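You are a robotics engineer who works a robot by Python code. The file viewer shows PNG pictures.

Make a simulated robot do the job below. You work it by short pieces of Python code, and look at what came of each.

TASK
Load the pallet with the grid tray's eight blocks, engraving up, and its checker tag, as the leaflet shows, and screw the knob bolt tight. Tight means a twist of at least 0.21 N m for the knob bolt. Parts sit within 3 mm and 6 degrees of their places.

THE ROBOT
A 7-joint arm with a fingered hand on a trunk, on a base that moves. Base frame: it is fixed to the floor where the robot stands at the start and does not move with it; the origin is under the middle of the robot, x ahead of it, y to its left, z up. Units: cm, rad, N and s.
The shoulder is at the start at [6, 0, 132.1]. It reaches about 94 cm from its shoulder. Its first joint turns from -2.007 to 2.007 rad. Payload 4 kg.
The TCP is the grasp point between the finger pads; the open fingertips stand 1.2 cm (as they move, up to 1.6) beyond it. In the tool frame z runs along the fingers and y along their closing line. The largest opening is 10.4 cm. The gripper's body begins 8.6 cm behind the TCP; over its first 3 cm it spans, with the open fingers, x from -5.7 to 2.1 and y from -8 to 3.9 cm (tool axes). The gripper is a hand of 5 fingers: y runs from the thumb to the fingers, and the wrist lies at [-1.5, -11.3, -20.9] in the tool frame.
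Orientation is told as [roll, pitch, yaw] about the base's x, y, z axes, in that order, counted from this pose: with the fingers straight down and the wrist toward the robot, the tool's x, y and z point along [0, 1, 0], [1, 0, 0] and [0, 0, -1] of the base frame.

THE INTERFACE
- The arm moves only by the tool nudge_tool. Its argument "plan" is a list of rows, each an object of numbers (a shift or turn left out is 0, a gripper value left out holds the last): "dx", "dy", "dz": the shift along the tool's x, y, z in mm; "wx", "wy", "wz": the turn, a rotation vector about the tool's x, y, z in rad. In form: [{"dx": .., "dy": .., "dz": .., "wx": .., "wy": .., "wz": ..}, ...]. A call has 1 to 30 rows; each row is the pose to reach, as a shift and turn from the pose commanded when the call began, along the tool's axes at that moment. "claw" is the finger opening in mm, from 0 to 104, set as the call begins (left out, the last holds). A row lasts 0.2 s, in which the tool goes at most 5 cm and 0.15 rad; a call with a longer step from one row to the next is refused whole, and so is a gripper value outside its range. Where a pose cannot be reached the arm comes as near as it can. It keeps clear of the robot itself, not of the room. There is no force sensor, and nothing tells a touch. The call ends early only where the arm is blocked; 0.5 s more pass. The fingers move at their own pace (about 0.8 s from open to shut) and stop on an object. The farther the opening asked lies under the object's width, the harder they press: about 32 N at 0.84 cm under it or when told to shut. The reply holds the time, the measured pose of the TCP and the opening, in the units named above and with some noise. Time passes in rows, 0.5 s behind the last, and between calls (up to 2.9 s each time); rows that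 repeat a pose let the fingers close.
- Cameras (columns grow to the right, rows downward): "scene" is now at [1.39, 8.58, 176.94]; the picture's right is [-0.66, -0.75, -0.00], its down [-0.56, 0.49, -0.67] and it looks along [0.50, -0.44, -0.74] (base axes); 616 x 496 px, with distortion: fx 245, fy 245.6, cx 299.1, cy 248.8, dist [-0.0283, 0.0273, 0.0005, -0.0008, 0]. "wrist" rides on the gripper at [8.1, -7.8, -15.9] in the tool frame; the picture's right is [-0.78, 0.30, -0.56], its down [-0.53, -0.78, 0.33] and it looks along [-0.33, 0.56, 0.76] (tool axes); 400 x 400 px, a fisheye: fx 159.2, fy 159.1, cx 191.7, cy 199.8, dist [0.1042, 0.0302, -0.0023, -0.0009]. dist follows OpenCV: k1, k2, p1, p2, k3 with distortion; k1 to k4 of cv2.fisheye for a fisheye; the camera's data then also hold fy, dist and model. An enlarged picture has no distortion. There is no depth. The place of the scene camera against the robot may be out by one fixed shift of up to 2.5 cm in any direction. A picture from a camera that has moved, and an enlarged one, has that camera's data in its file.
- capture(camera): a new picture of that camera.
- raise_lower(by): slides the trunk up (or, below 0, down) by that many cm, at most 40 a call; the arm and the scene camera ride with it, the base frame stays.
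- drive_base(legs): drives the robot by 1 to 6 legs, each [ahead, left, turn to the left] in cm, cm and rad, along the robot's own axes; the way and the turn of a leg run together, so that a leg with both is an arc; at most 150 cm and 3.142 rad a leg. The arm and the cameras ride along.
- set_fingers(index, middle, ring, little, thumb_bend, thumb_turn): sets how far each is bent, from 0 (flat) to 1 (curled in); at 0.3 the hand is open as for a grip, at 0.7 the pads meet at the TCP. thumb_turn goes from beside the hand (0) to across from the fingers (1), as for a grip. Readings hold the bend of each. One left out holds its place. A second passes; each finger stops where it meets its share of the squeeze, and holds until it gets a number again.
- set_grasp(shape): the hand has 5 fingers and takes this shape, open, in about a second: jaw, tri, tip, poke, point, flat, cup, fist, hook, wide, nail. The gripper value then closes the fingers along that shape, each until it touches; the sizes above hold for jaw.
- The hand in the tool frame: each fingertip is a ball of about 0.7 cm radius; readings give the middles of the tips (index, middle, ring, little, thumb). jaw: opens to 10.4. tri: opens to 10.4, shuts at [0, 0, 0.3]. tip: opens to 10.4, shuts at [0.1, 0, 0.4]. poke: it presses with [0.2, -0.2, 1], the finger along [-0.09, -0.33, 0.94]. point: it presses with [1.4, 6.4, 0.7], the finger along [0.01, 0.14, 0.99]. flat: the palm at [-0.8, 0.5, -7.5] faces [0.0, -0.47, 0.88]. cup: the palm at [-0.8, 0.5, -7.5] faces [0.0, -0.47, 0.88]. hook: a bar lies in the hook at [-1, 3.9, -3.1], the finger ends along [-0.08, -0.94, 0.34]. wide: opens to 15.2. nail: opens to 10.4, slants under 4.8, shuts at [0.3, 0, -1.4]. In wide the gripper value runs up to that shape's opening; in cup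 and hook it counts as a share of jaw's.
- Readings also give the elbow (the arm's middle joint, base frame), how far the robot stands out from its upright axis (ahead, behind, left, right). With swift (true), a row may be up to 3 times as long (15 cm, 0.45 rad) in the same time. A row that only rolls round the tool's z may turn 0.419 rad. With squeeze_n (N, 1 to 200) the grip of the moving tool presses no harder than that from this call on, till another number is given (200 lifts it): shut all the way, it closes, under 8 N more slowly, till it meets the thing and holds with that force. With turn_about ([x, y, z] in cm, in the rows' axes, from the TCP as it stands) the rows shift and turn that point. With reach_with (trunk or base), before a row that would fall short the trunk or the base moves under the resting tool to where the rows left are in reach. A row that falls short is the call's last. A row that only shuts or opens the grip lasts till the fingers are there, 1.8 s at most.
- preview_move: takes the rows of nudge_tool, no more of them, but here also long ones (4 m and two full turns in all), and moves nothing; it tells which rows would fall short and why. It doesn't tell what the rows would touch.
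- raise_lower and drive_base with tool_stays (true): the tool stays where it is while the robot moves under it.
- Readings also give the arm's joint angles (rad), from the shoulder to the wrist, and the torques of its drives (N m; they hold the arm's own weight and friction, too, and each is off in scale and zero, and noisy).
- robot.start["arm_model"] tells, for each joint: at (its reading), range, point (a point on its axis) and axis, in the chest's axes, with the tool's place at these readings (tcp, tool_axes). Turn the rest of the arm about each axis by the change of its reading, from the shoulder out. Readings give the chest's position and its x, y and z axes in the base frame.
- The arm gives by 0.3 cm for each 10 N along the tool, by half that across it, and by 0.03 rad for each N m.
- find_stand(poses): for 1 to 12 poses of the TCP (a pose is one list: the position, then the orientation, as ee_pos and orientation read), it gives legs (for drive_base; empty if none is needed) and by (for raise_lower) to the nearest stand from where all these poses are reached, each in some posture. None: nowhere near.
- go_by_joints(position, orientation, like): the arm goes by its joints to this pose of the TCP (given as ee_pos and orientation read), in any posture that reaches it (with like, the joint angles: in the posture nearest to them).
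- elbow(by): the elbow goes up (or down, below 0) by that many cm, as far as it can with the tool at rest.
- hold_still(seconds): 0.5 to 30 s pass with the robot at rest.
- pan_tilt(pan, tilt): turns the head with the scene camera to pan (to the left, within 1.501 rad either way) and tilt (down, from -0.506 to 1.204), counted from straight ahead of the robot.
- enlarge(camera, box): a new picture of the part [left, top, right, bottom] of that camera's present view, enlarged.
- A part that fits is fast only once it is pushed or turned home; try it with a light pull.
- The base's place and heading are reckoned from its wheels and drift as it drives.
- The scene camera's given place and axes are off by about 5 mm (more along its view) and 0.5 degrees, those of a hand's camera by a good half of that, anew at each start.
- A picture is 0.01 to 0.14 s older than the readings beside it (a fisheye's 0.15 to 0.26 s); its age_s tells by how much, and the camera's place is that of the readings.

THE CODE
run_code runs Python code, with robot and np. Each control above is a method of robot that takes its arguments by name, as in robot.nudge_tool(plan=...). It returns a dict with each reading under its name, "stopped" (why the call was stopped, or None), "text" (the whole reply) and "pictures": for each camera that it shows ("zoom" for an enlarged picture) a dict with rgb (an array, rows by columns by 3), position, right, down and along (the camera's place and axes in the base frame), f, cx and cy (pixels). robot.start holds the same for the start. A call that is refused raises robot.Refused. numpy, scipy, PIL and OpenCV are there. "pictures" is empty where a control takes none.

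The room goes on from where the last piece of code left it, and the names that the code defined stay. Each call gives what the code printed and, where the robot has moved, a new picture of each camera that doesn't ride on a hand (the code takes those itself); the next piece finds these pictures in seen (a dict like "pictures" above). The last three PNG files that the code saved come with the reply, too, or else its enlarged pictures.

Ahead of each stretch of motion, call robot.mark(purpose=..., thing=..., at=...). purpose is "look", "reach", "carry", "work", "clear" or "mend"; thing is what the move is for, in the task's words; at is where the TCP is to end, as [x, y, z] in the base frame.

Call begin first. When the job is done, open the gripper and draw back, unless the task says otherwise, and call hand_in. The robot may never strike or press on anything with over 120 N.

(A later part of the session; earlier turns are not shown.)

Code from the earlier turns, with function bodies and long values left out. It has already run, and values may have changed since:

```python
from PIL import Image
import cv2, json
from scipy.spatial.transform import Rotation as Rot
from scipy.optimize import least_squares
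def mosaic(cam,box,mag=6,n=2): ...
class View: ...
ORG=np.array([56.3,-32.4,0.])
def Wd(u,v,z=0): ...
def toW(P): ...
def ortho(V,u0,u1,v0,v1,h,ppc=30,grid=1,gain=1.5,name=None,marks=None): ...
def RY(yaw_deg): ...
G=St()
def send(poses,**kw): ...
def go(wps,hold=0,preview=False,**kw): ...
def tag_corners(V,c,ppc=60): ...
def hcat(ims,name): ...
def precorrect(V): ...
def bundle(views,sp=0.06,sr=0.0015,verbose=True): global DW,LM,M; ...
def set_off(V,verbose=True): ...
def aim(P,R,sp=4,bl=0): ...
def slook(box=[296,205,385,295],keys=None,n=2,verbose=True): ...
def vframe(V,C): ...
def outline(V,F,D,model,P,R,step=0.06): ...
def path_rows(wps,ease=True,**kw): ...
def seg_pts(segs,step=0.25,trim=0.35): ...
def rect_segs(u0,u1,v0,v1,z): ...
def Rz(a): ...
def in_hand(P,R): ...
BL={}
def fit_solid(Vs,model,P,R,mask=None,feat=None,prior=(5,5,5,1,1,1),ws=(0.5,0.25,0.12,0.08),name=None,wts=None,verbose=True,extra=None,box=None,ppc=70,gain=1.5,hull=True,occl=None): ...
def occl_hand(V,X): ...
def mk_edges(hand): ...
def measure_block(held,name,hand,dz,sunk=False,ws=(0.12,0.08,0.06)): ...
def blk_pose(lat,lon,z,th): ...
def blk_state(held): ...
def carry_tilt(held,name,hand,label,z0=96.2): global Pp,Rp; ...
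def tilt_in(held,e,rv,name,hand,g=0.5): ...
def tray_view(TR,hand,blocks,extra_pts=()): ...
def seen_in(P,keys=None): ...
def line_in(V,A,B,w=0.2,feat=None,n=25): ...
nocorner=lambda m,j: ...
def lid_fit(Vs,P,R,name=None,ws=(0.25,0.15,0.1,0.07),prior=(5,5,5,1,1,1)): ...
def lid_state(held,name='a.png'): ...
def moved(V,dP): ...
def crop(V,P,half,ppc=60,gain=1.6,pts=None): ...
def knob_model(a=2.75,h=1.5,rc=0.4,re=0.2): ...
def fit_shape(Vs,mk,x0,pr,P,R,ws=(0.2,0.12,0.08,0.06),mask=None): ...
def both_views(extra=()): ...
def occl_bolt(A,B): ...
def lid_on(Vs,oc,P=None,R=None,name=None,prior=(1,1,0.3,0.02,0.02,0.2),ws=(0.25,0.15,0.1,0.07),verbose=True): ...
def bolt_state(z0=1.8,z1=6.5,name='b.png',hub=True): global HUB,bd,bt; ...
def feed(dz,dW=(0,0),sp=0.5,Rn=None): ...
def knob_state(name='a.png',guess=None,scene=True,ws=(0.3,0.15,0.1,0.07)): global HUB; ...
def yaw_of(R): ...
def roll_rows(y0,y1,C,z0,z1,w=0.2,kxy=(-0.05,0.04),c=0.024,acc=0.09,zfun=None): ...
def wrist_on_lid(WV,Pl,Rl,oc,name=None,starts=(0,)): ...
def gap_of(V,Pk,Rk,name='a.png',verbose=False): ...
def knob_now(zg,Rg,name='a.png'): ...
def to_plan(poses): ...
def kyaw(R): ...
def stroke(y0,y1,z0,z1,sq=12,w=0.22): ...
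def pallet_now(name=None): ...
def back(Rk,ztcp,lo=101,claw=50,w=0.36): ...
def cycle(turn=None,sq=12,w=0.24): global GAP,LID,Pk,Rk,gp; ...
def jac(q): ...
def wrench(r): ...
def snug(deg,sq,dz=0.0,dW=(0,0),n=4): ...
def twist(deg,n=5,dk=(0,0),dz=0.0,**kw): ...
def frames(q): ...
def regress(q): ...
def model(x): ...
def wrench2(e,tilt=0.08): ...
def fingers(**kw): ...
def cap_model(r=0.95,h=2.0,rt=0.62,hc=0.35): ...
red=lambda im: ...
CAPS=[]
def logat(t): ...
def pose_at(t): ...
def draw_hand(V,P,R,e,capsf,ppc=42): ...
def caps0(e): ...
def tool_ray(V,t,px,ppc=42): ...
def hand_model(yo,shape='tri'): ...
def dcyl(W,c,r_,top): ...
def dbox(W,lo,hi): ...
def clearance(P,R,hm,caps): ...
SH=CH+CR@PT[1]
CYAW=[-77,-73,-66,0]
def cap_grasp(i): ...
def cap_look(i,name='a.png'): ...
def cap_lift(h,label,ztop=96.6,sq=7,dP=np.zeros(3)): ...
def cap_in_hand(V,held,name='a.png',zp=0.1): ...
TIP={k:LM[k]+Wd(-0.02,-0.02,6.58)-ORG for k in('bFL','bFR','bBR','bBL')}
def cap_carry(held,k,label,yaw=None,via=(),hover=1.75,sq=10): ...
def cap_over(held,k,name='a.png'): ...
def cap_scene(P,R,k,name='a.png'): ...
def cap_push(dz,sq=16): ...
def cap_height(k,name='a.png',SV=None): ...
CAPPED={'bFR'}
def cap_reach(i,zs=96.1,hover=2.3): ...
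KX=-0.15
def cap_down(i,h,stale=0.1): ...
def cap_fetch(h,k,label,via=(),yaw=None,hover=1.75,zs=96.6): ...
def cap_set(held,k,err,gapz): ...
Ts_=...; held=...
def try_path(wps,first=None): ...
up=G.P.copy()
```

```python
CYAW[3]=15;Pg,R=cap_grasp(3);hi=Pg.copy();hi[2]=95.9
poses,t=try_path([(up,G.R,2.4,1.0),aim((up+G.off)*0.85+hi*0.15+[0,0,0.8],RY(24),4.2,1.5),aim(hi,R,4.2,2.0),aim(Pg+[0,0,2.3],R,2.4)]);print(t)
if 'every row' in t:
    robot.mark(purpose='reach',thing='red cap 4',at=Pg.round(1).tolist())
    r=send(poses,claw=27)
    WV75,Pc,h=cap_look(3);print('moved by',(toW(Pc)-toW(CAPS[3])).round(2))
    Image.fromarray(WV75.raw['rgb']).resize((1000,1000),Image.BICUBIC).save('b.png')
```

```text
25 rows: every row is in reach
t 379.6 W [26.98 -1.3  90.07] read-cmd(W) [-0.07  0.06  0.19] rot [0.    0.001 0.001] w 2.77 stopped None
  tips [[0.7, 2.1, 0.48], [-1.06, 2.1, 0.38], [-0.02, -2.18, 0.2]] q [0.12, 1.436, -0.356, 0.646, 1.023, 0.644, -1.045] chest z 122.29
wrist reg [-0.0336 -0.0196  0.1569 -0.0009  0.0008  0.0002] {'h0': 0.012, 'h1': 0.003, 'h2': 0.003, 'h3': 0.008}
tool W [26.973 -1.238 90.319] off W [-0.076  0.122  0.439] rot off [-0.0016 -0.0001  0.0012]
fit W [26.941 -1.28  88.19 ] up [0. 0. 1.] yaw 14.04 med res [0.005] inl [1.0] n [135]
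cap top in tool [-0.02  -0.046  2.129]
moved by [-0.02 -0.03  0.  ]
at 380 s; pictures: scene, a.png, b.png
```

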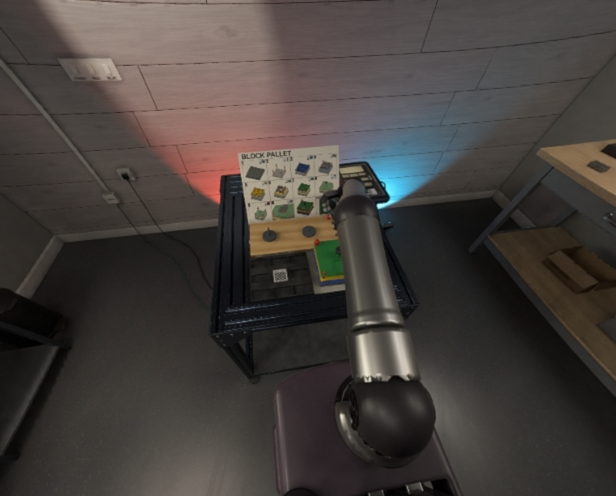

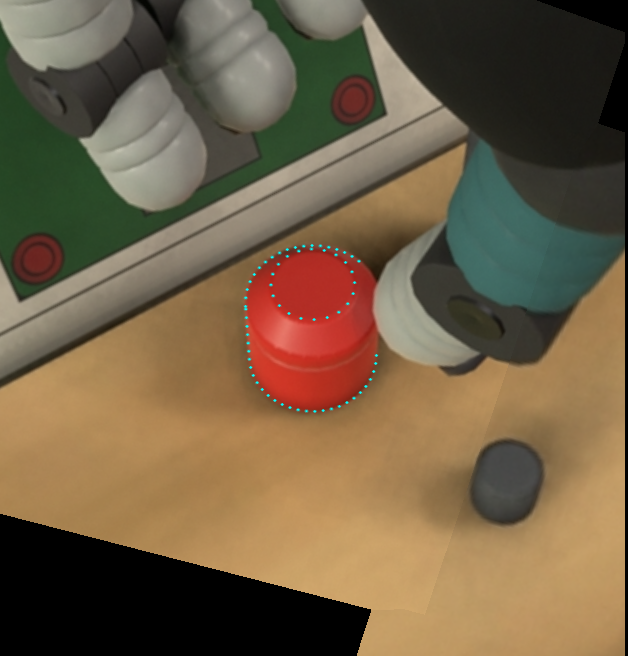

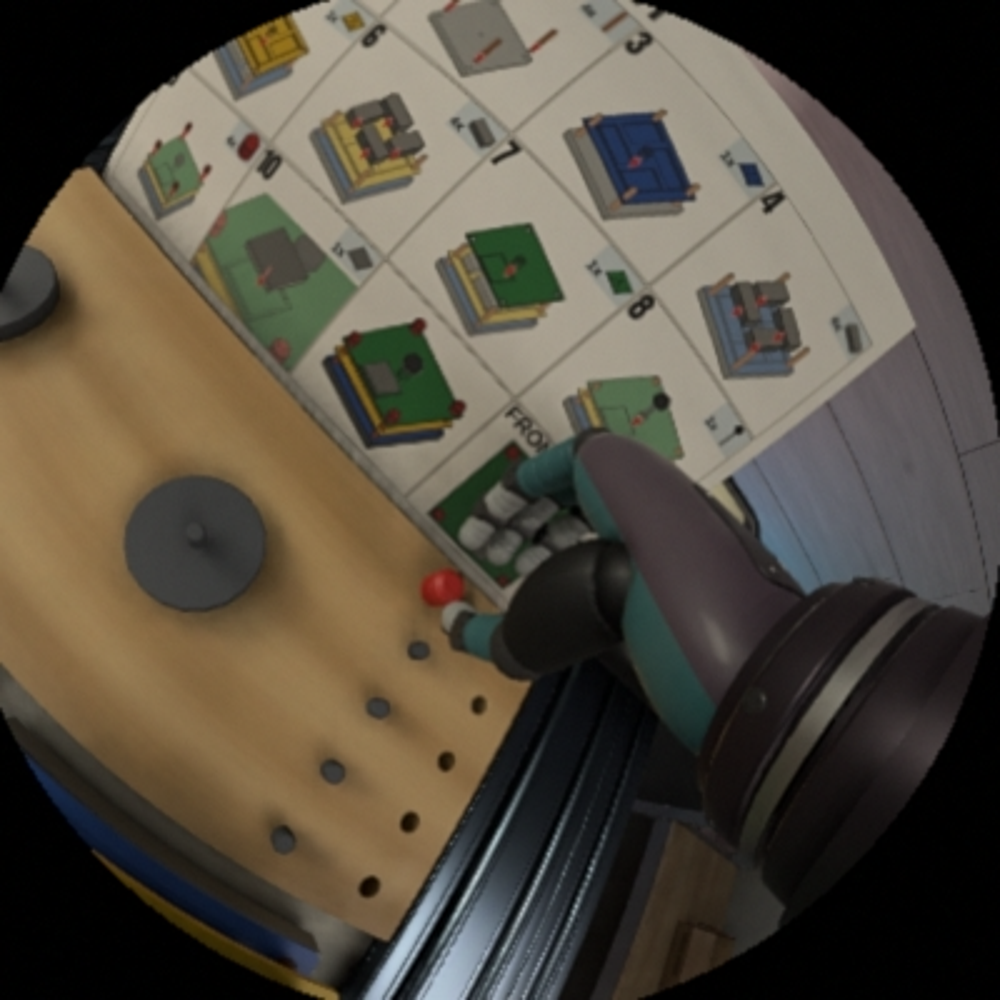

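```python
WV76,Pc,h=cap_down(3,h,stale=0.2)
if abs(h[0][0]-KX)<0.25 and abs(h[0][1])<0.3 and abs(h[0][2]+0.43)<0.25:
    held=cap_fetch(h,'bFL','red cap 4 onto the front left rod',yaw=-70,hover=1.9,zs=98.4,via=[TIP['bFL']+Wd(1.5,-0.3,5.0)-ORG])
    V,held,P_,R_,T=cap_over(held,'bFL');SV77,Pcs,Ts_=cap_scene(P_,R_,'bFL','c.png')
```

```text
t 380.7 W [26.89 -1.16 87.79] read-cmd(W) [-0.05  0.12  0.29] rot [-0.002 -0.001  0.   ] w 2.77 stopped None
  tips [[0.7, 2.1, 0.48], [-1.06, 2.1, 0.38], [-0.02, -2.18, 0.2]] q [0.129, 1.485, -0.342, 0.613, 1.023, 0.621, -1.052] chest z 122.29
wrist reg [ 0.0331 -0.0361  0.0857 -0.0009 -0.0002  0.0004] {'h0': 0.006, 'h1': 0.0, 'h2': 0.003, 'h3': 0.005}
tool W [26.876 -1.181 87.796] off W [-0.072  0.1    0.296] rot off [-0.0014 -0.0001  0.0004]
fit W [26.942 -1.27  88.19 ] up [0. 0. 1.] yaw 14.04 med res [0.007] inl [1.0] n [143]
cap top in tool [-0.106  0.041 -0.393]
t 386.9 W [-4.81  8.45 96.58] read-cmd(W) [-0.19  0.34  0.18] rot [ 0.     0.005 -0.001] w 1.12 stopped None
  tips [[0.62, 1.14, 0.47], [-1.1, 1.25, 0.36], [-0.04, -1.41, 0.33]] q [-1.154, 1.328, -1.26, 1.97, 0.998, 0.656, 0.75] chest z 122.06
[[0.62, 1.14, 0.47], [-1.1, 1.25, 0.36], [-2.77, 0.6, -0.02], [-4.26, 0.84, -1.23], [-0.04, -1.41, 0.33]]
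fit W [-5.164  8.132 97.095] up [-0.0297 -0.0445  0.9986] yaw -70.95 med res [0.007] inl [0.97] n [78]
cap top in tool [-0.381  0.097 -0.462] axis [-0.049  0.03  -0.998]
fit W [-5.048  7.881 93.133] up [-0.  0.  1.] yaw 14.04 med res [0.012] inl [0.93] n [28]
cap mouth - rod tip (u,v,z) [-0.056  0.341  1.935] lean [-0.03  -0.044]
fit W [-5.047  8.201 93.133] up [-0. -0.  1.] yaw 14.04 med res [0.009] inl [1.0] n [35]
fit W [-5.204  8.434 97.094] up [-0.0299 -0.0451  0.9985] yaw -70.95 med res [0.005] inl [1.0] n [56]
scene: cap mouth - rod tip [-0.096  0.324  1.935]
at 387 s; pictures: scene, b.png, a.png, c.png
```

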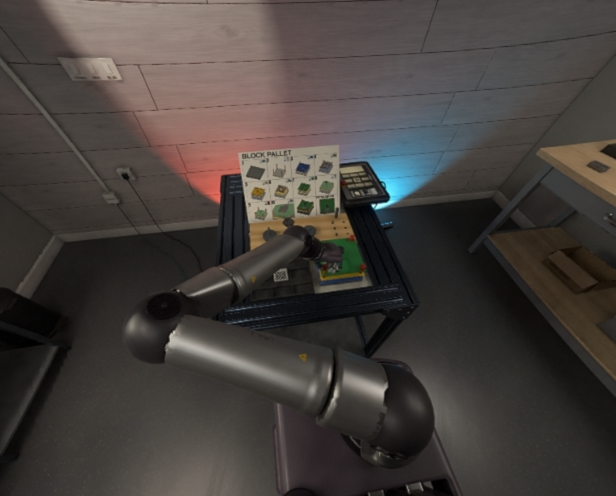

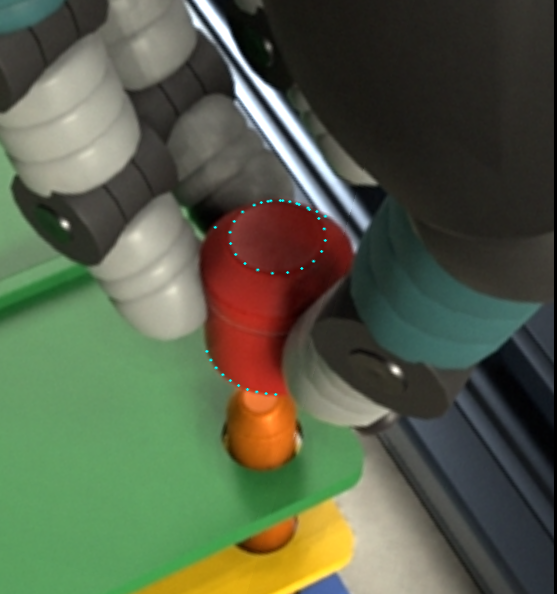

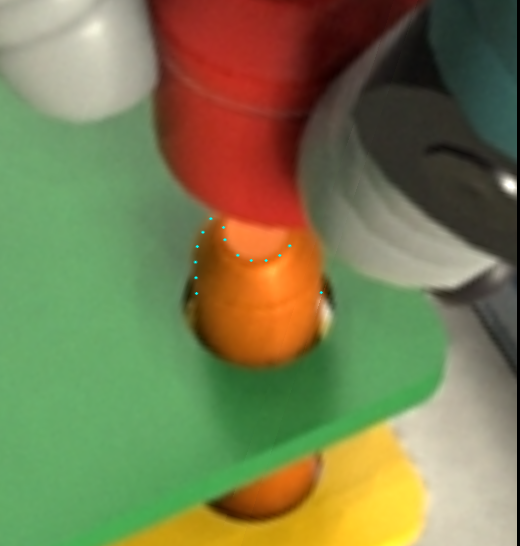

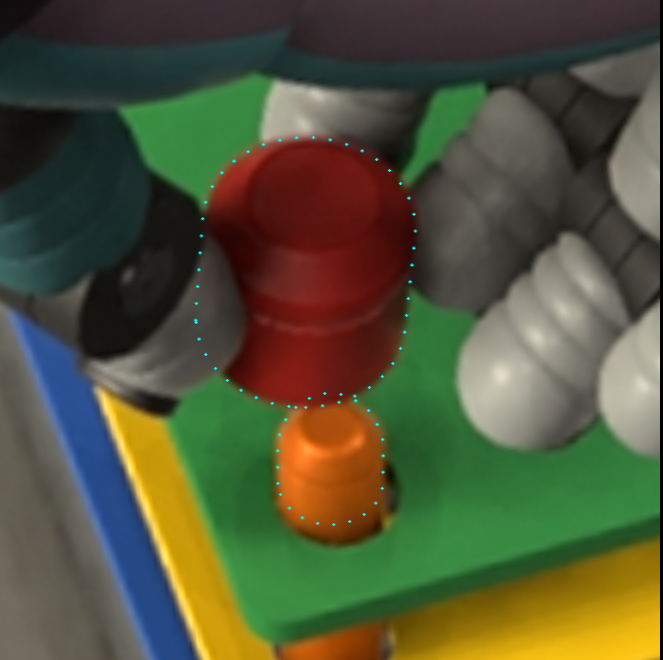

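```python
TIP['bFL'][:2]=Ts_[:2]
h2,ok=cap_set(held,'bFL',(-0.08,0.30),1.88);print(G.last['elbow'],toW(np.array(G.last['elbow'])))
```

```text
t 388.8 W [-4.61  8.09 94.18] read-cmd(W) [-0.12  0.21  0.18] rot [ 0.001  0.001 -0.001] w 1.02 stopped None
  tips [[0.62, 1.14, 0.47], [-1.1, 1.25, 0.36], [-0.04, -1.48, 0.21]] q [-1.147, 1.408, -1.234, 1.927, 0.991, 0.663, 0.798] chest z 121.89
388.8 w 1.02 F [ 0.9 -1.5 -1.5] M [ 0.01 -0.   -0.03] about the bolt -0.03 +- 0.08
fit W [-4.895  8.103 94.878] up [ 0.013  -0.0161  0.9998] yaw -70.97 med res [0.005] inl [0.96] n [82]
cap top in tool [-0.349  0.027 -0.583] axis [-0.038  0.051 -0.998]
push 1.2055426208171838
t 389.6 W [-4.46  8.16 93.35] read-cmd(W) [0.03 0.28 0.55] rot [-0.001 -0.001  0.001] w 1.01 stopped None
  tips [[0.62, 0.88, 0.34], [-1.19, 1.23, 0.35], [-0.15, -1.34, 0.17]] q [-1.14, 1.422, -1.215, 1.92, 1.0, 0.649, 0.806] chest z 121.91
[[0.62, 0.88, 0.34], [-1.19, 1.23, 0.35], [-2.77, 0.6, -0.02], [-4.26, 0.84, -1.23], [-0.15, -1.34, 0.17]]
389.6 w 1.01 F [ 0.9 -3.8 -7. ] M [ 0.01  0.   -0.  ] about the bolt 0.09 +- 0.08
fit W [-4.884  8.157 93.953] up [ 0.0429 -0.0168  0.9989] yaw -70.95 med res [0.006] inl [0.92] n [75]
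cap top in tool [-0.371  0.067 -0.684] axis [-0.008  0.063 -0.998]
fit W [-5.054  8.184 94.034] up [0.0006 0.0015 1.    ] yaw 14.04 med res [0.012] inl [1.0] n [44]
[34.23, 15.57, 126.99] [-33.04635766  41.18426939 126.99      ]
at 390 s; pictures: scene, b.png, a.png
```

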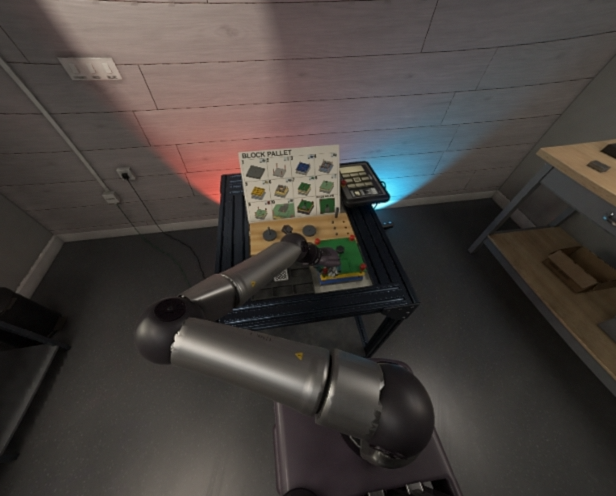

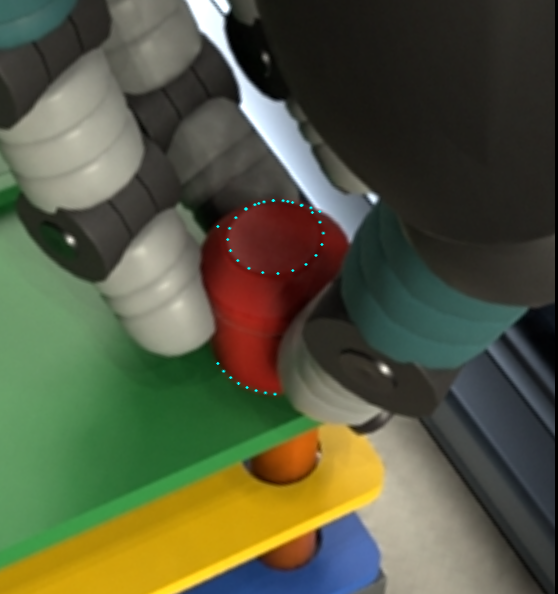

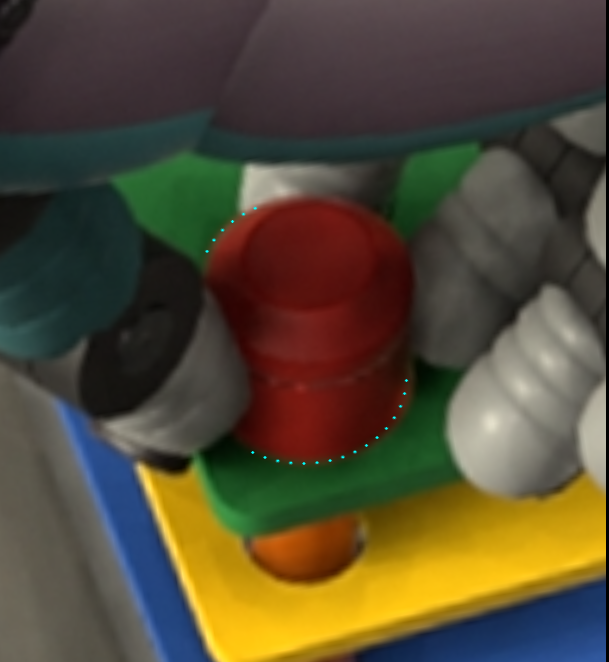

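```python
CAPPED.add('bFL')
views={k:v for k,v in globals().items() if (k.startswith('WV') or k.startswith('SV')) and hasattr(v,'sample')}
T0=LM['tag']+Wd(0.3,0,0)-ORG
def covers(V,P,h=3.2): return V.sample(P+np.array([[i,j,0] for i in(-1,0,1) for j in(-1,0,1)])*h)[1].all()
ks=[k for k,V in views.items() if covers(V,T0)];print([(k,toW(views[k].p).round(0).tolist()) for k in ks if k[0]=='W'],[k for k in ks if k[0]=='S'])
```

```text
[('WV1', [-11.0, -8.0, 116.0]), ('WV3', [2.0, -9.0, 108.0]), ('WV28', [9.0, 25.0, 113.0]), ('WV31', [-10.0, 1.0, 111.0]), ('WV31b', [-10.0, 1.0, 111.0]), ('WV32', [-10.0, 0.0, 110.0]), ('WV33', [-11.0, 0.0, 109.0]), ('WV34', [-10.0, 1.0, 104.0])] ['SV0', 'SV28', 'SV30', 'SV31', 'SV31b', 'SV32', 'SV33', 'SV34', 'SV37', 'SV38', 'SV39', 'SV40', 'SV42', 'SV43', 'SV44', 'SV45', 'SV46', 'SV49', 'SV50', 'SV51', 'SV52']
at 390 s; pictures: none, as the robot has not moved
```

```python
c=toW(T0)
hcat([ortho(views[k],c[0]-5,c[0]+5,c[1]-5,c[1]+5,86.39,ppc=48,gain=2.2) for k in('SV37','WV28','WV34')],'a.png')
hcat([crop(views[k],T0,(4.2,3.6),ppc=62,gain=2.5) for k in('SV46','WV28','WV34')],'b.png')
ks2=[k for k,V in views.items() if k[0]=='W' and covers(V,T0,2.2) and k not in ks];print([(k,toW(views[k].p).round(0).tolist()) for k in ks2])
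```

```text
[('WV0', [-34.0, -31.0, 124.0]), ('WV11', [-11.0, -10.0, 114.0]), ('WV42', [-10.0, 1.0, 111.0]), ('WV43', [-10.0, 1.0, 109.0]), ('WV44', [-10.0, 1.0, 106.0]), ('WV46', [-7.0, -2.0, 108.0]), ('WV49', [-10.0, 1.0, 111.0]), ('WV50', [-10.0, 1.0, 111.0]), ('WV51', [-9.0, -0.0, 111.0]), ('WV52', [-9.0, -0.0, 109.0]), ('WV55', [-7.0, -6.0, 120.0])]
at 390 s; pictures: a.png, b.png
```

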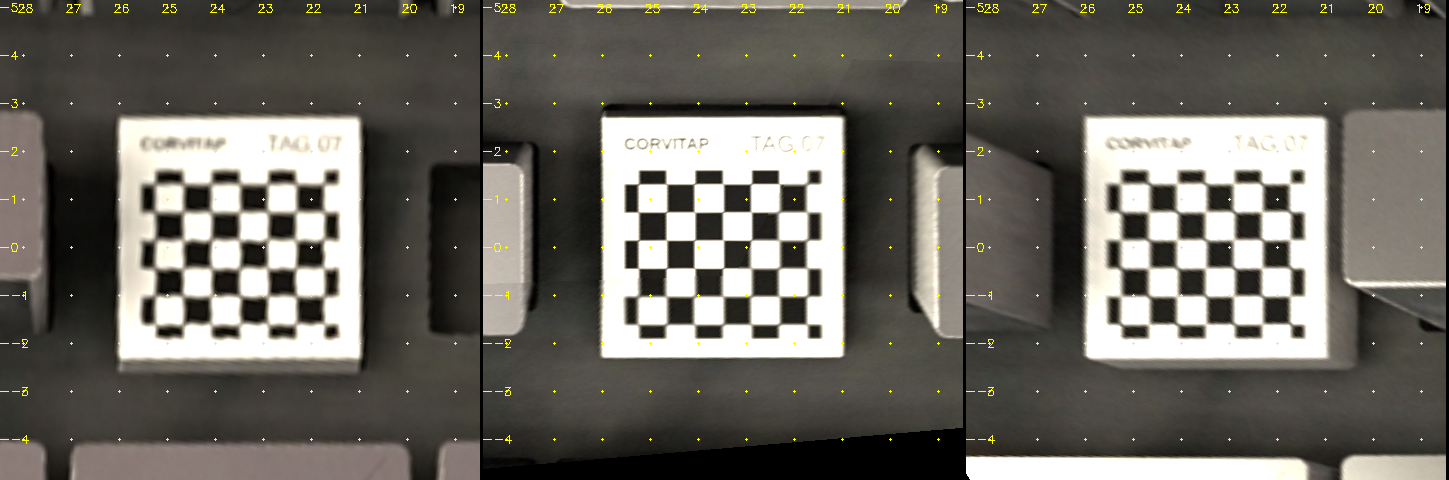

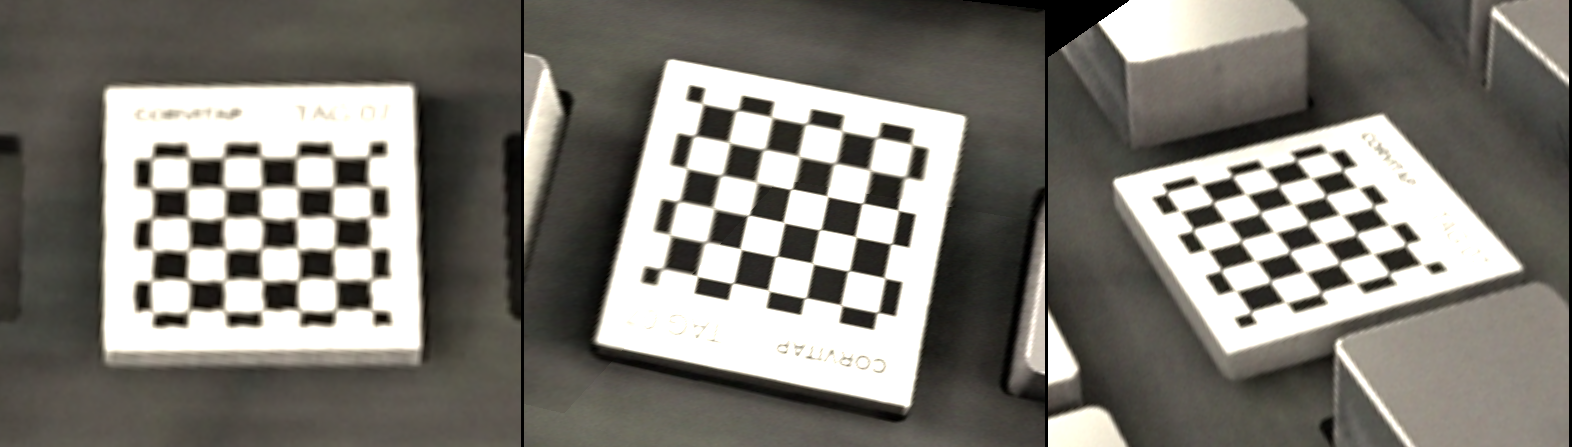

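```python
def tag_model(a=5.0,t=0.5): return np.array([[i*a/2,j*a/2,k] for i in(-1,1) for j in(-1,1) for k in(0,-t)])
Vs=[views[k] for k in('SV37','SV46','SV52','WV52','WV46','WV44','WV55')]
TP,TR_,sh=fit_shape(Vs,tag_model,[5.0,0.5],[1,1,0.02,0.1,0.2,0.3],Wd(0.21,23.49,86.39),Rz(0),ws=(0.12,0.08,0.06))
TAGM=tag_model(*sh)
hcat([crop(V,TP,(3.6,3.0),ppc=55,gain=2.0,pts=outline(V,*vframe(V,TP),TAGM,TP,TR_,step=0.2)[0]@TR_.T+TP) for V in(Vs[1],Vs[3],Vs[4],Vs[6])],'a.png')
print([ (toW(b[0]).round(2)) for b in BL] if isinstance(BL,list) else {k:toW(b[0]).round(2) for k,b in BL.items()})
```

```text
W [ 0.227 23.487 86.379] yaw 0.6 shape [4.994 0.565] med 0.18
{'bl': array([ 7.06, 30.89, 87.53]), 'bm': array([ 6.88, 23.34, 87.54]), 'br': array([ 7.02, 15.85, 87.53]), 'ml': array([ 0.36, 31.02, 87.55]), 'mr': array([ 0.3 , 15.85, 87.54]), 'fl': array([-6.43, 30.97, 87.54]), 'fm': array([-6.46, 23.5 , 87.53]), 'fr': array([-6.42, 15.91, 87.56])}
at 390 s; pictures: a.png
```

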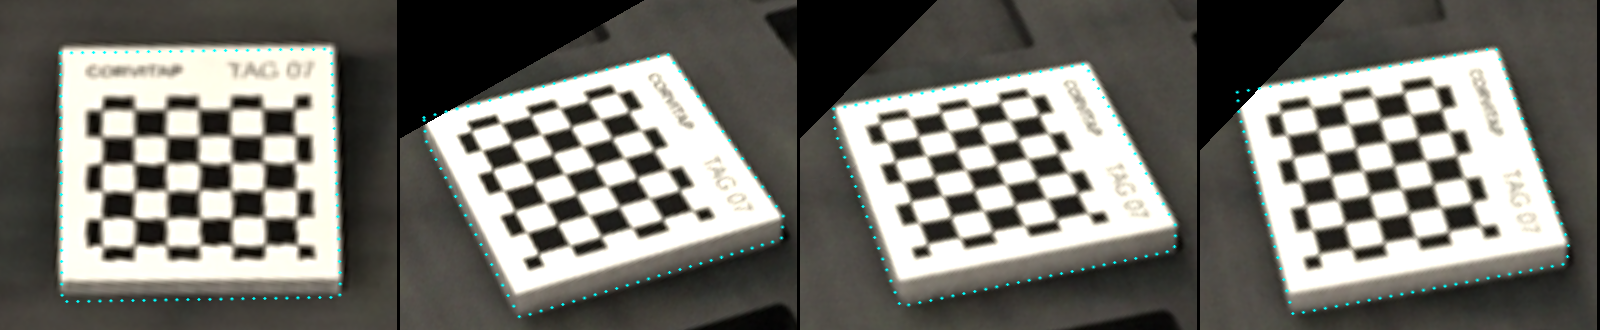

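```python
cs=np.mean([tag_corners(views[k],toW(LM['tag'])) for k in('SV37','SV46','SV52','WV28')],0)
cw=np.array([toW(p) for p in cs]).reshape(6,7,3);dv_=(cw[:,-1]-cw[:,0]).mean(0)/6;du_=(cw[-1]-cw[0]).mean(0)/5;print(du_,dv_)
ty=0.5*(np.arctan2(du_[1],du_[0])+np.arctan2(-dv_[0],dv_[1]));pit=0.5*(np.linalg.norm(du_)+np.linalg.norm(dv_));TR_=Rz(ty)
cc=TR_.T@(cs.mean(0)-TP);CHK=np.array([[cc[0]+(i-2.5)*pit,(j-3)*pit,0] for i in range(6) for j in range(7)]);print(np.degrees(ty),pit,cc)
TAGM=tag_model(5.0,0.55)
G.off=Wd(-0.14,0.24,0.2)-ORG;G.roff=Rot.from_rotvec([0.0,0.002,0.0]).as_matrix()
R=RY(-90+np.degrees(ty))@Rot.from_rotvec([-0.02,0,0]).as_matrix();print('thumb, index z',(R@[0,-3.2,0.27])[2],(R@[0.6,3.1,0.4])[2])
Pg=np.r_[TP[:2],86.88]-R@np.array([0.0,0.0,0]);up=G.P.copy();up[2]=95.8;hi=Pg.copy();hi[2]=95.3
poses,t=try_path([(up,G.R,2.4,1.0),aim(hi+(up-hi)*0.25,R,4.0,2.5),aim(Pg+[0,0,2.2],R,2.6)]);print(t,[toW(p[0]).round(1).tolist() for p in poses])
```

```text
[0.58146148 0.00032226 0.        ] [-0.00045931  0.58424447  0.        ]
0.03839928037373685 0.5828531118714252 [-0.3408612  -0.00709051  0.0118116 ]
thumb, index z -0.3339417352186419 -0.3379241359172986
12 rows: every row is in reach [[-4.5, 7.9, 92.9], [-4.5, 7.9, 93.1], [-4.5, 7.9, 94.4], [-3.9, 9.7, 95.7], [-2.7, 13.4, 95.5], [-1.5, 17.1, 95.3], [-0.6, 20.0, 94.0], [-0.2, 21.4, 91.9], [0.2, 22.6, 89.9], [0.3, 23.2, 89.0], [0.4, 23.2, 88.9], [0.4, 23.2, 88.9]]
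at 390 s; pictures: scene
```

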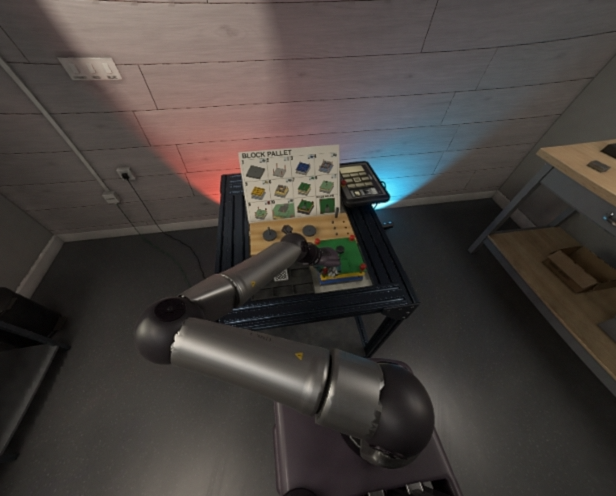

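```python
up[2]=96.6;hi[2]=95.6
poses,t=try_path([(up,G.R,2.2,0.9),aim(hi+(up-hi)*0.25,R,3.8,2.5),aim(Pg+[0,0,2.2],R,2.6)]);print(t,[toW(p[0]).round(1).tolist() for p in poses[:7]])
robot.mark(purpose='reach',thing='checker tag',at=Pg.round(1).tolist())
r=send(poses,claw=28)
def tag_pnp(V,P,R,name='a.png',prior=(3,3,3,1,1,1)):
    """tag pose from its checker and outline"""
    ppc=70;a=np.arange(-3.2,3.2,1/ppc);X,Y=np.meshgrid(a,a,indexing='ij');im,_=V.sample(P+np.stack([X,Y,0*X],-1)@R.T)
    g=cv2.cvtColor(np.clip(im,0,255).astype(np.uint8),cv2.COLOR_RGB2GRAY)
    ok,c=cv2.findChessboardCornersSB(g,(7,6),flags=cv2.CALIB_CB_ACCURACY|cv2.CALIB_CB_EXHAUSTIVE)
    if ok:
        c=c.reshape(-1,2);L=np.c_[a[0]+c[:,1]/ppc,a[0]+c[:,0]/ppc,0*c[:,0]];o=np.argsort(L[:,0]).reshape(6,7);o=np.array([k[np.argsort(L[k,1])] for k in o]).ravel();L=L[o];mod=CHK
    else:
        p0=np.float32(np.c_[(CHK[:,1]-a[0])*ppc,(CHK[:,0]-a[0])*ppc]).reshape(-1,1,2);keep=~occl_hand(V,CHK@R.T+P)
        c=cv2.cornerSubPix(g,p0[keep].copy(),(14,14),(-1,-1),(3,50,0.01)).reshape(-1,2);L=np.c_[a[0]+c[:,1]/ppc,a[0]+c[:,0]/ppc,0*c[:,0]];mod=CHK[keep]
    d=L@R.T+P-V.p;d/=np.linalg.norm(d,axis=1)[:,None];pose=lambda x:(P+x[:3],Rot.from_rotvec(x[3:]).as_matrix()@R)
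    def f(x):
        P1,R1=pose(x);return np.r_[np.cross(mod@R1.T+P1-V.p,d).ravel()/0.005,x/np.array(prior)]
    s=least_squares(f,np.zeros(6),loss='soft_l1',x_scale=[.1,.1,.1,.02,.02,.02]);P1,R1=pose(s.x)
    print('tag W',toW(P1).round(3),'up',toW(ORG+R1[:,2]).round(4),'yaw %.2f'%kyaw(R1),'corners',len(mod),ok,'res %.4f'%(np.median(np.abs(s.fun[:-6]))*0.005))
    if name: hcat([crop(V,P1,(5.2,4.6),ppc=90,gain=1.5,pts=np.vstack([CHK,seg_pts(rect_segs(-2.5,2.5,-2.5,2.5,0),step=0.25,trim=0)[0]])@R1.T+P1)],name)
    return P1,R1
def near_view(n=2):
    V=View('wrist',mosaic('wrist',[128,178,240,290],5,n));precorrect(V);set_off(V,False);return V
WV78=near_view();P1,R1=tag_pnp(WV78,TP,TR_);print('tag in tool',in_hand(P1,R1)[0].round(3),Rot.from_matrix(in_hand(P1,R1)[1]@(R.T@TR_).T).as_rotvec().round(4))
```

```text
13 rows: every row is in reach [[-4.5, 7.9, 92.9], [-4.5, 7.9, 93.1], [-4.5, 7.9, 94.4], [-4.4, 8.2, 96.4], [-3.4, 11.3, 96.3], [-2.3, 14.7, 96.0], [-1.2, 18.1, 95.6]]
t 392.5 W [ 0.26 23.68 88.89] read-cmd(W) [-0.1   0.43  0.01] rot [0.005 0.002 0.004] w 2.91 stopped None
  tips [[0.5, 2.09, 0.42], [-1.16, 2.13, 0.27], [0.0, -2.18, 0.26]] q [-1.185, 1.627, -1.295, 1.388, 0.885, 1.215, 1.578] chest z 121.43
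tag W [ 0.364 23.448 86.375] up [-0.0009  0.0016  1.    ] yaw 0.17 corners 32 False res 0.0008
tag in tool [0.203 0.117 2.549] [-0.0079  0.0026  0.0011]
at 393 s; pictures: scene, a.png
```

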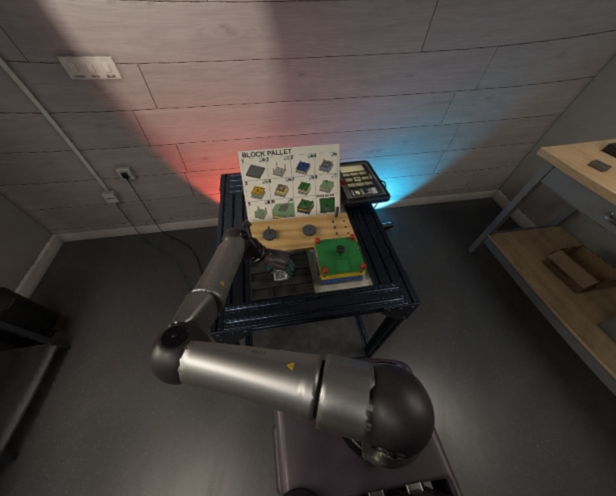

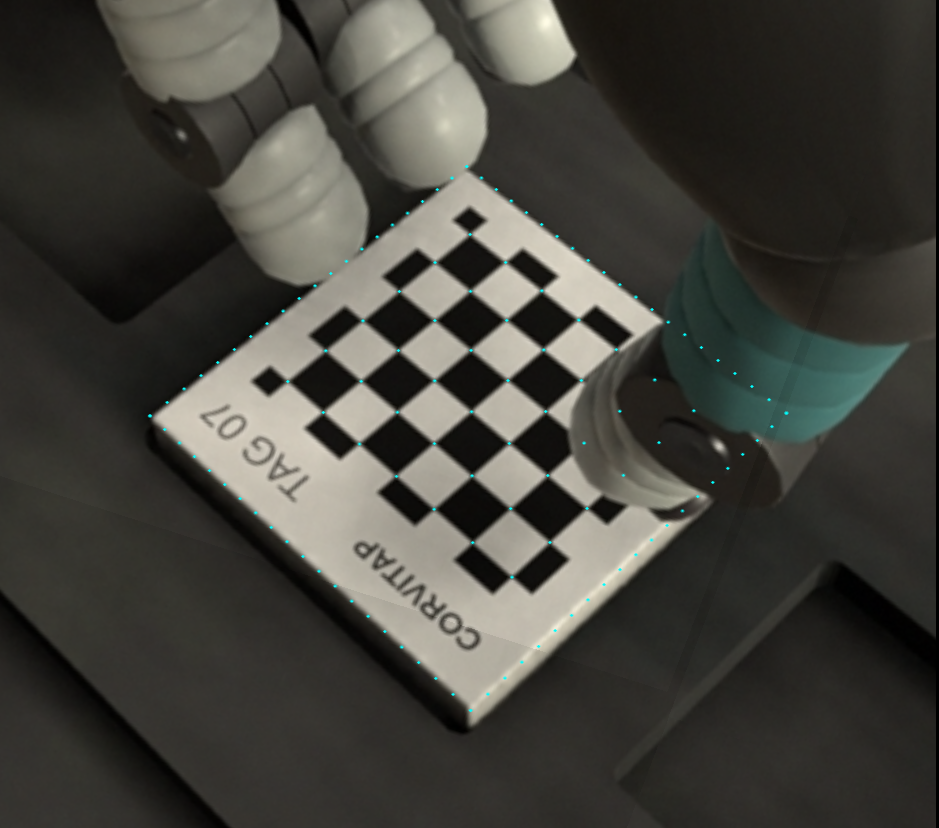

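```python
P0_=G.P.copy();tgt=P1-G.Rt@np.array([0.05,0.0,0.45]);dP=tgt-G.Pt;print(dP);dP[2]-=0.05
dP[:2]*=0.8
r=go([(P0_+np.r_[dP[:2],-0.4],G.R,0.5,0),(P0_+dP,G.R,0.7)],claw=60);print(r['fingertips']);wrench2(r)
WV79=near_view();P1,R1=tag_pnp(WV79,TP,TR_);h=in_hand(P1,R1);print('tag in tool',h[0].round(3),'TCP above tray',G.Pt[2]-P1[2]+0.55)
```

```text
[ 0.11033349 -0.17668472 -2.09745572]
t 394.0 W [ 0.54 23.36 86.95] read-cmd(W) [0.05 0.23 0.22] rot [-0.     0.     0.003] w 5.89 stopped None
  tips [[0.59, 3.7, 0.38], [-1.05, 3.66, 0.33], [0.03, -3.79, 0.3]] q [-1.169, 1.656, -1.272, 1.361, 0.894, 1.194, 1.6] chest z 121.43
[[0.59, 3.7, 0.38], [-1.05, 3.66, 0.33], [-2.84, 3.69, -0.01], [-4.21, 3.93, -1.23], [0.03, -3.79, 0.3]]
394.0 w 5.89 F [ 0.3 -0.4 -4.7] M [ 0.01  0.02 -0.1 ] about the bolt -0.17 +- 0.07
tag W [ 0.472 23.484 86.613] up [-0.0038  0.0022  1.    ] yaw 0.17 corners 42 True res 0.0009
tag in tool [-0.077  0.032  0.558] TCP above tray 1.107672964328532
at 394 s; pictures: scene, a.png
```

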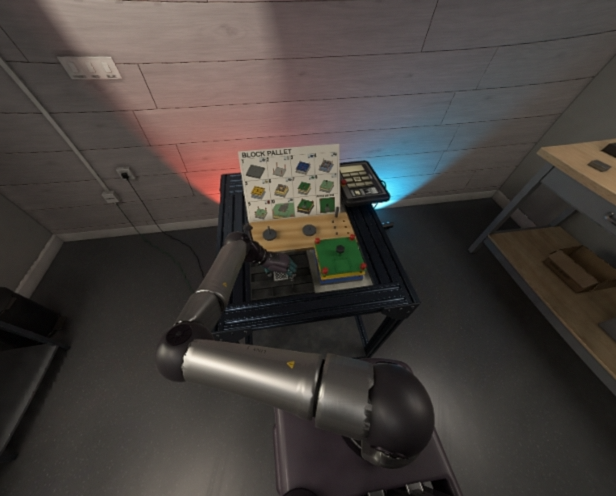

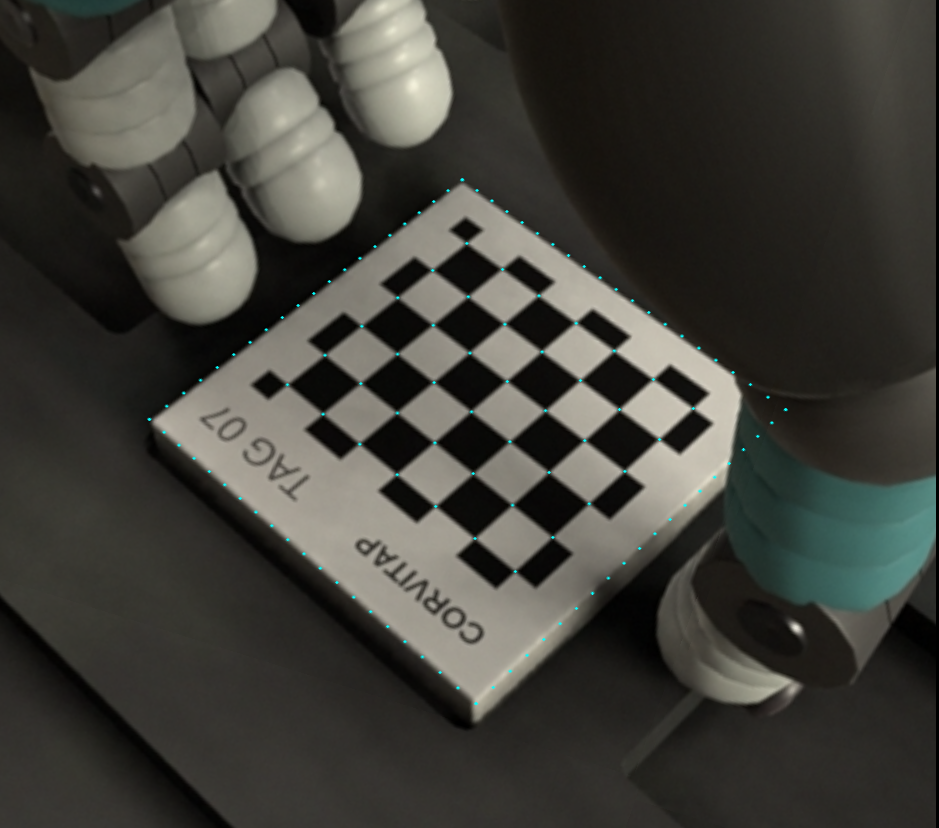

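```python
robot.mark(purpose='carry',thing='checker tag',at=(G.P+G.off+[0,0,2.4]).round(1).tolist())
P0_=G.P.copy()
r=send([(P0_,G.R),(P0_,G.R)]+[(P0_+[0,0,z_],G.R) for z_ in(0.25,0.8,1.6,2.2,2.4)],claw=41,squeeze_n=7);print(r['fingertips']);wrench2(r)
WV80=near_view();P1,R1=tag_pnp(WV80,G.Pt+G.Rt@h[0],G.Rt@h[1]);held=in_hand(P1,R1);print('tag in tool',held[0].round(3),Rot.from_matrix(held[1]@h[1].T).as_rotvec().round(4))
```

```text
t 396.1 W [ 0.44 23.29 89.3 ] read-cmd(W) [-0.04  0.16  0.17] rot [0.006 0.002 0.004] w 3.98 stopped None
  tips [[0.6, 2.68, 0.44], [-1.09, 2.64, 0.44], [0.04, -2.82, 0.35]] q [-1.176, 1.614, -1.29, 1.386, 0.869, 1.211, 1.578] chest z 121.43
[[0.6, 2.68, 0.44], [-1.09, 2.64, 0.44], [-2.84, 2.78, 0.09], [-4.19, 2.98, -1.14], [0.04, -2.82, 0.35]]
396.1 w 3.98 F [0.3 0.8 0.5] M [0.   0.02 0.04] about the bolt 0.01 +- 0.07
tag W [ 0.44  23.344 88.858] up [-0.0099 -0.0049  0.9999] yaw 0.16 corners 33 False res 0.0233
tag in tool [-0.062  0.026  0.529] [0.0034 0.008  0.001 ]
at 396 s; pictures: scene, a.png
```

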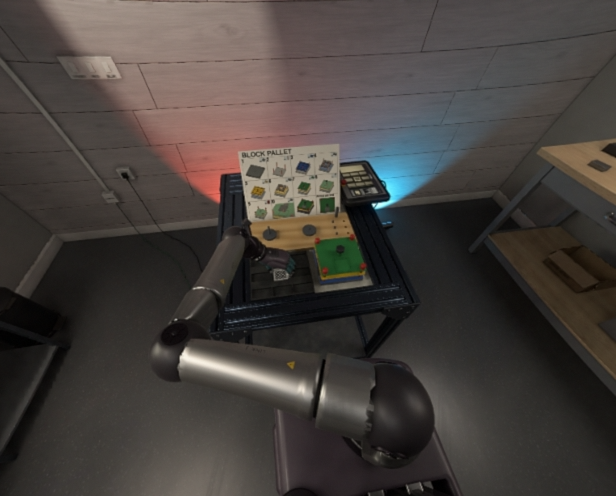

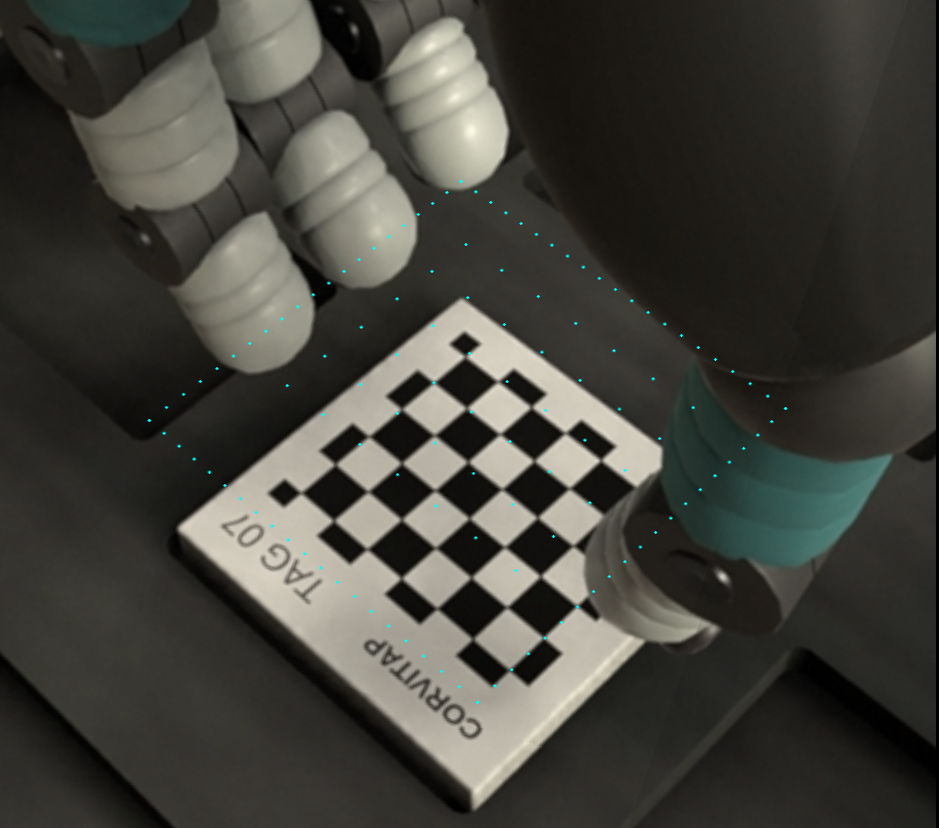

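```python
P1,R1=tag_pnp(WV80,TP+Wd(0.2,0,0.1)-ORG,TR_);h=in_hand(P1,R1);print('tag in tool',h[0].round(3))
SV80=slook(box=[255,245,330,300],keys=['tag']);print(SV80.obs.keys())
precorrect(SV80);Ps_,Rs_=fit_solid([SV80],TAGM,TP,TR_,prior=(1,1,0.002,1e-4,1e-4,0.1),ws=(0.2,0.1,0.06),occl=occl_hand,name='b.png',box=3,ppc=80,gain=1.8)
hcat([crop(WV79,TP+Wd(0.25,3.6,0.4)-ORG,(2,2),ppc=160,gain=2.2),crop(WV79,TP+Wd(0.6,-3.6,0.4)-ORG,(2,2),ppc=160,gain=2.2)],'c.png')
```

```text
tag W [ 0.429 23.49  86.486] up [-0.0007  0.      1.    ] yaw 0.06 corners 34 False res 0.0002
tag in tool [-0.071 -0.153  2.898]
scene reg [-0.0006 -0.0238  0.0035 -0.0005 -0.     -0.0003] {'tag': 0.0}
dict_keys(['tag'])
fit W [ 0.207 23.581 86.379] up [ 0. -0.  1.] yaw -0.20 med res [0.008] inl [0.99] n [182]
at 396 s; pictures: a.png, b.png, c.png
```

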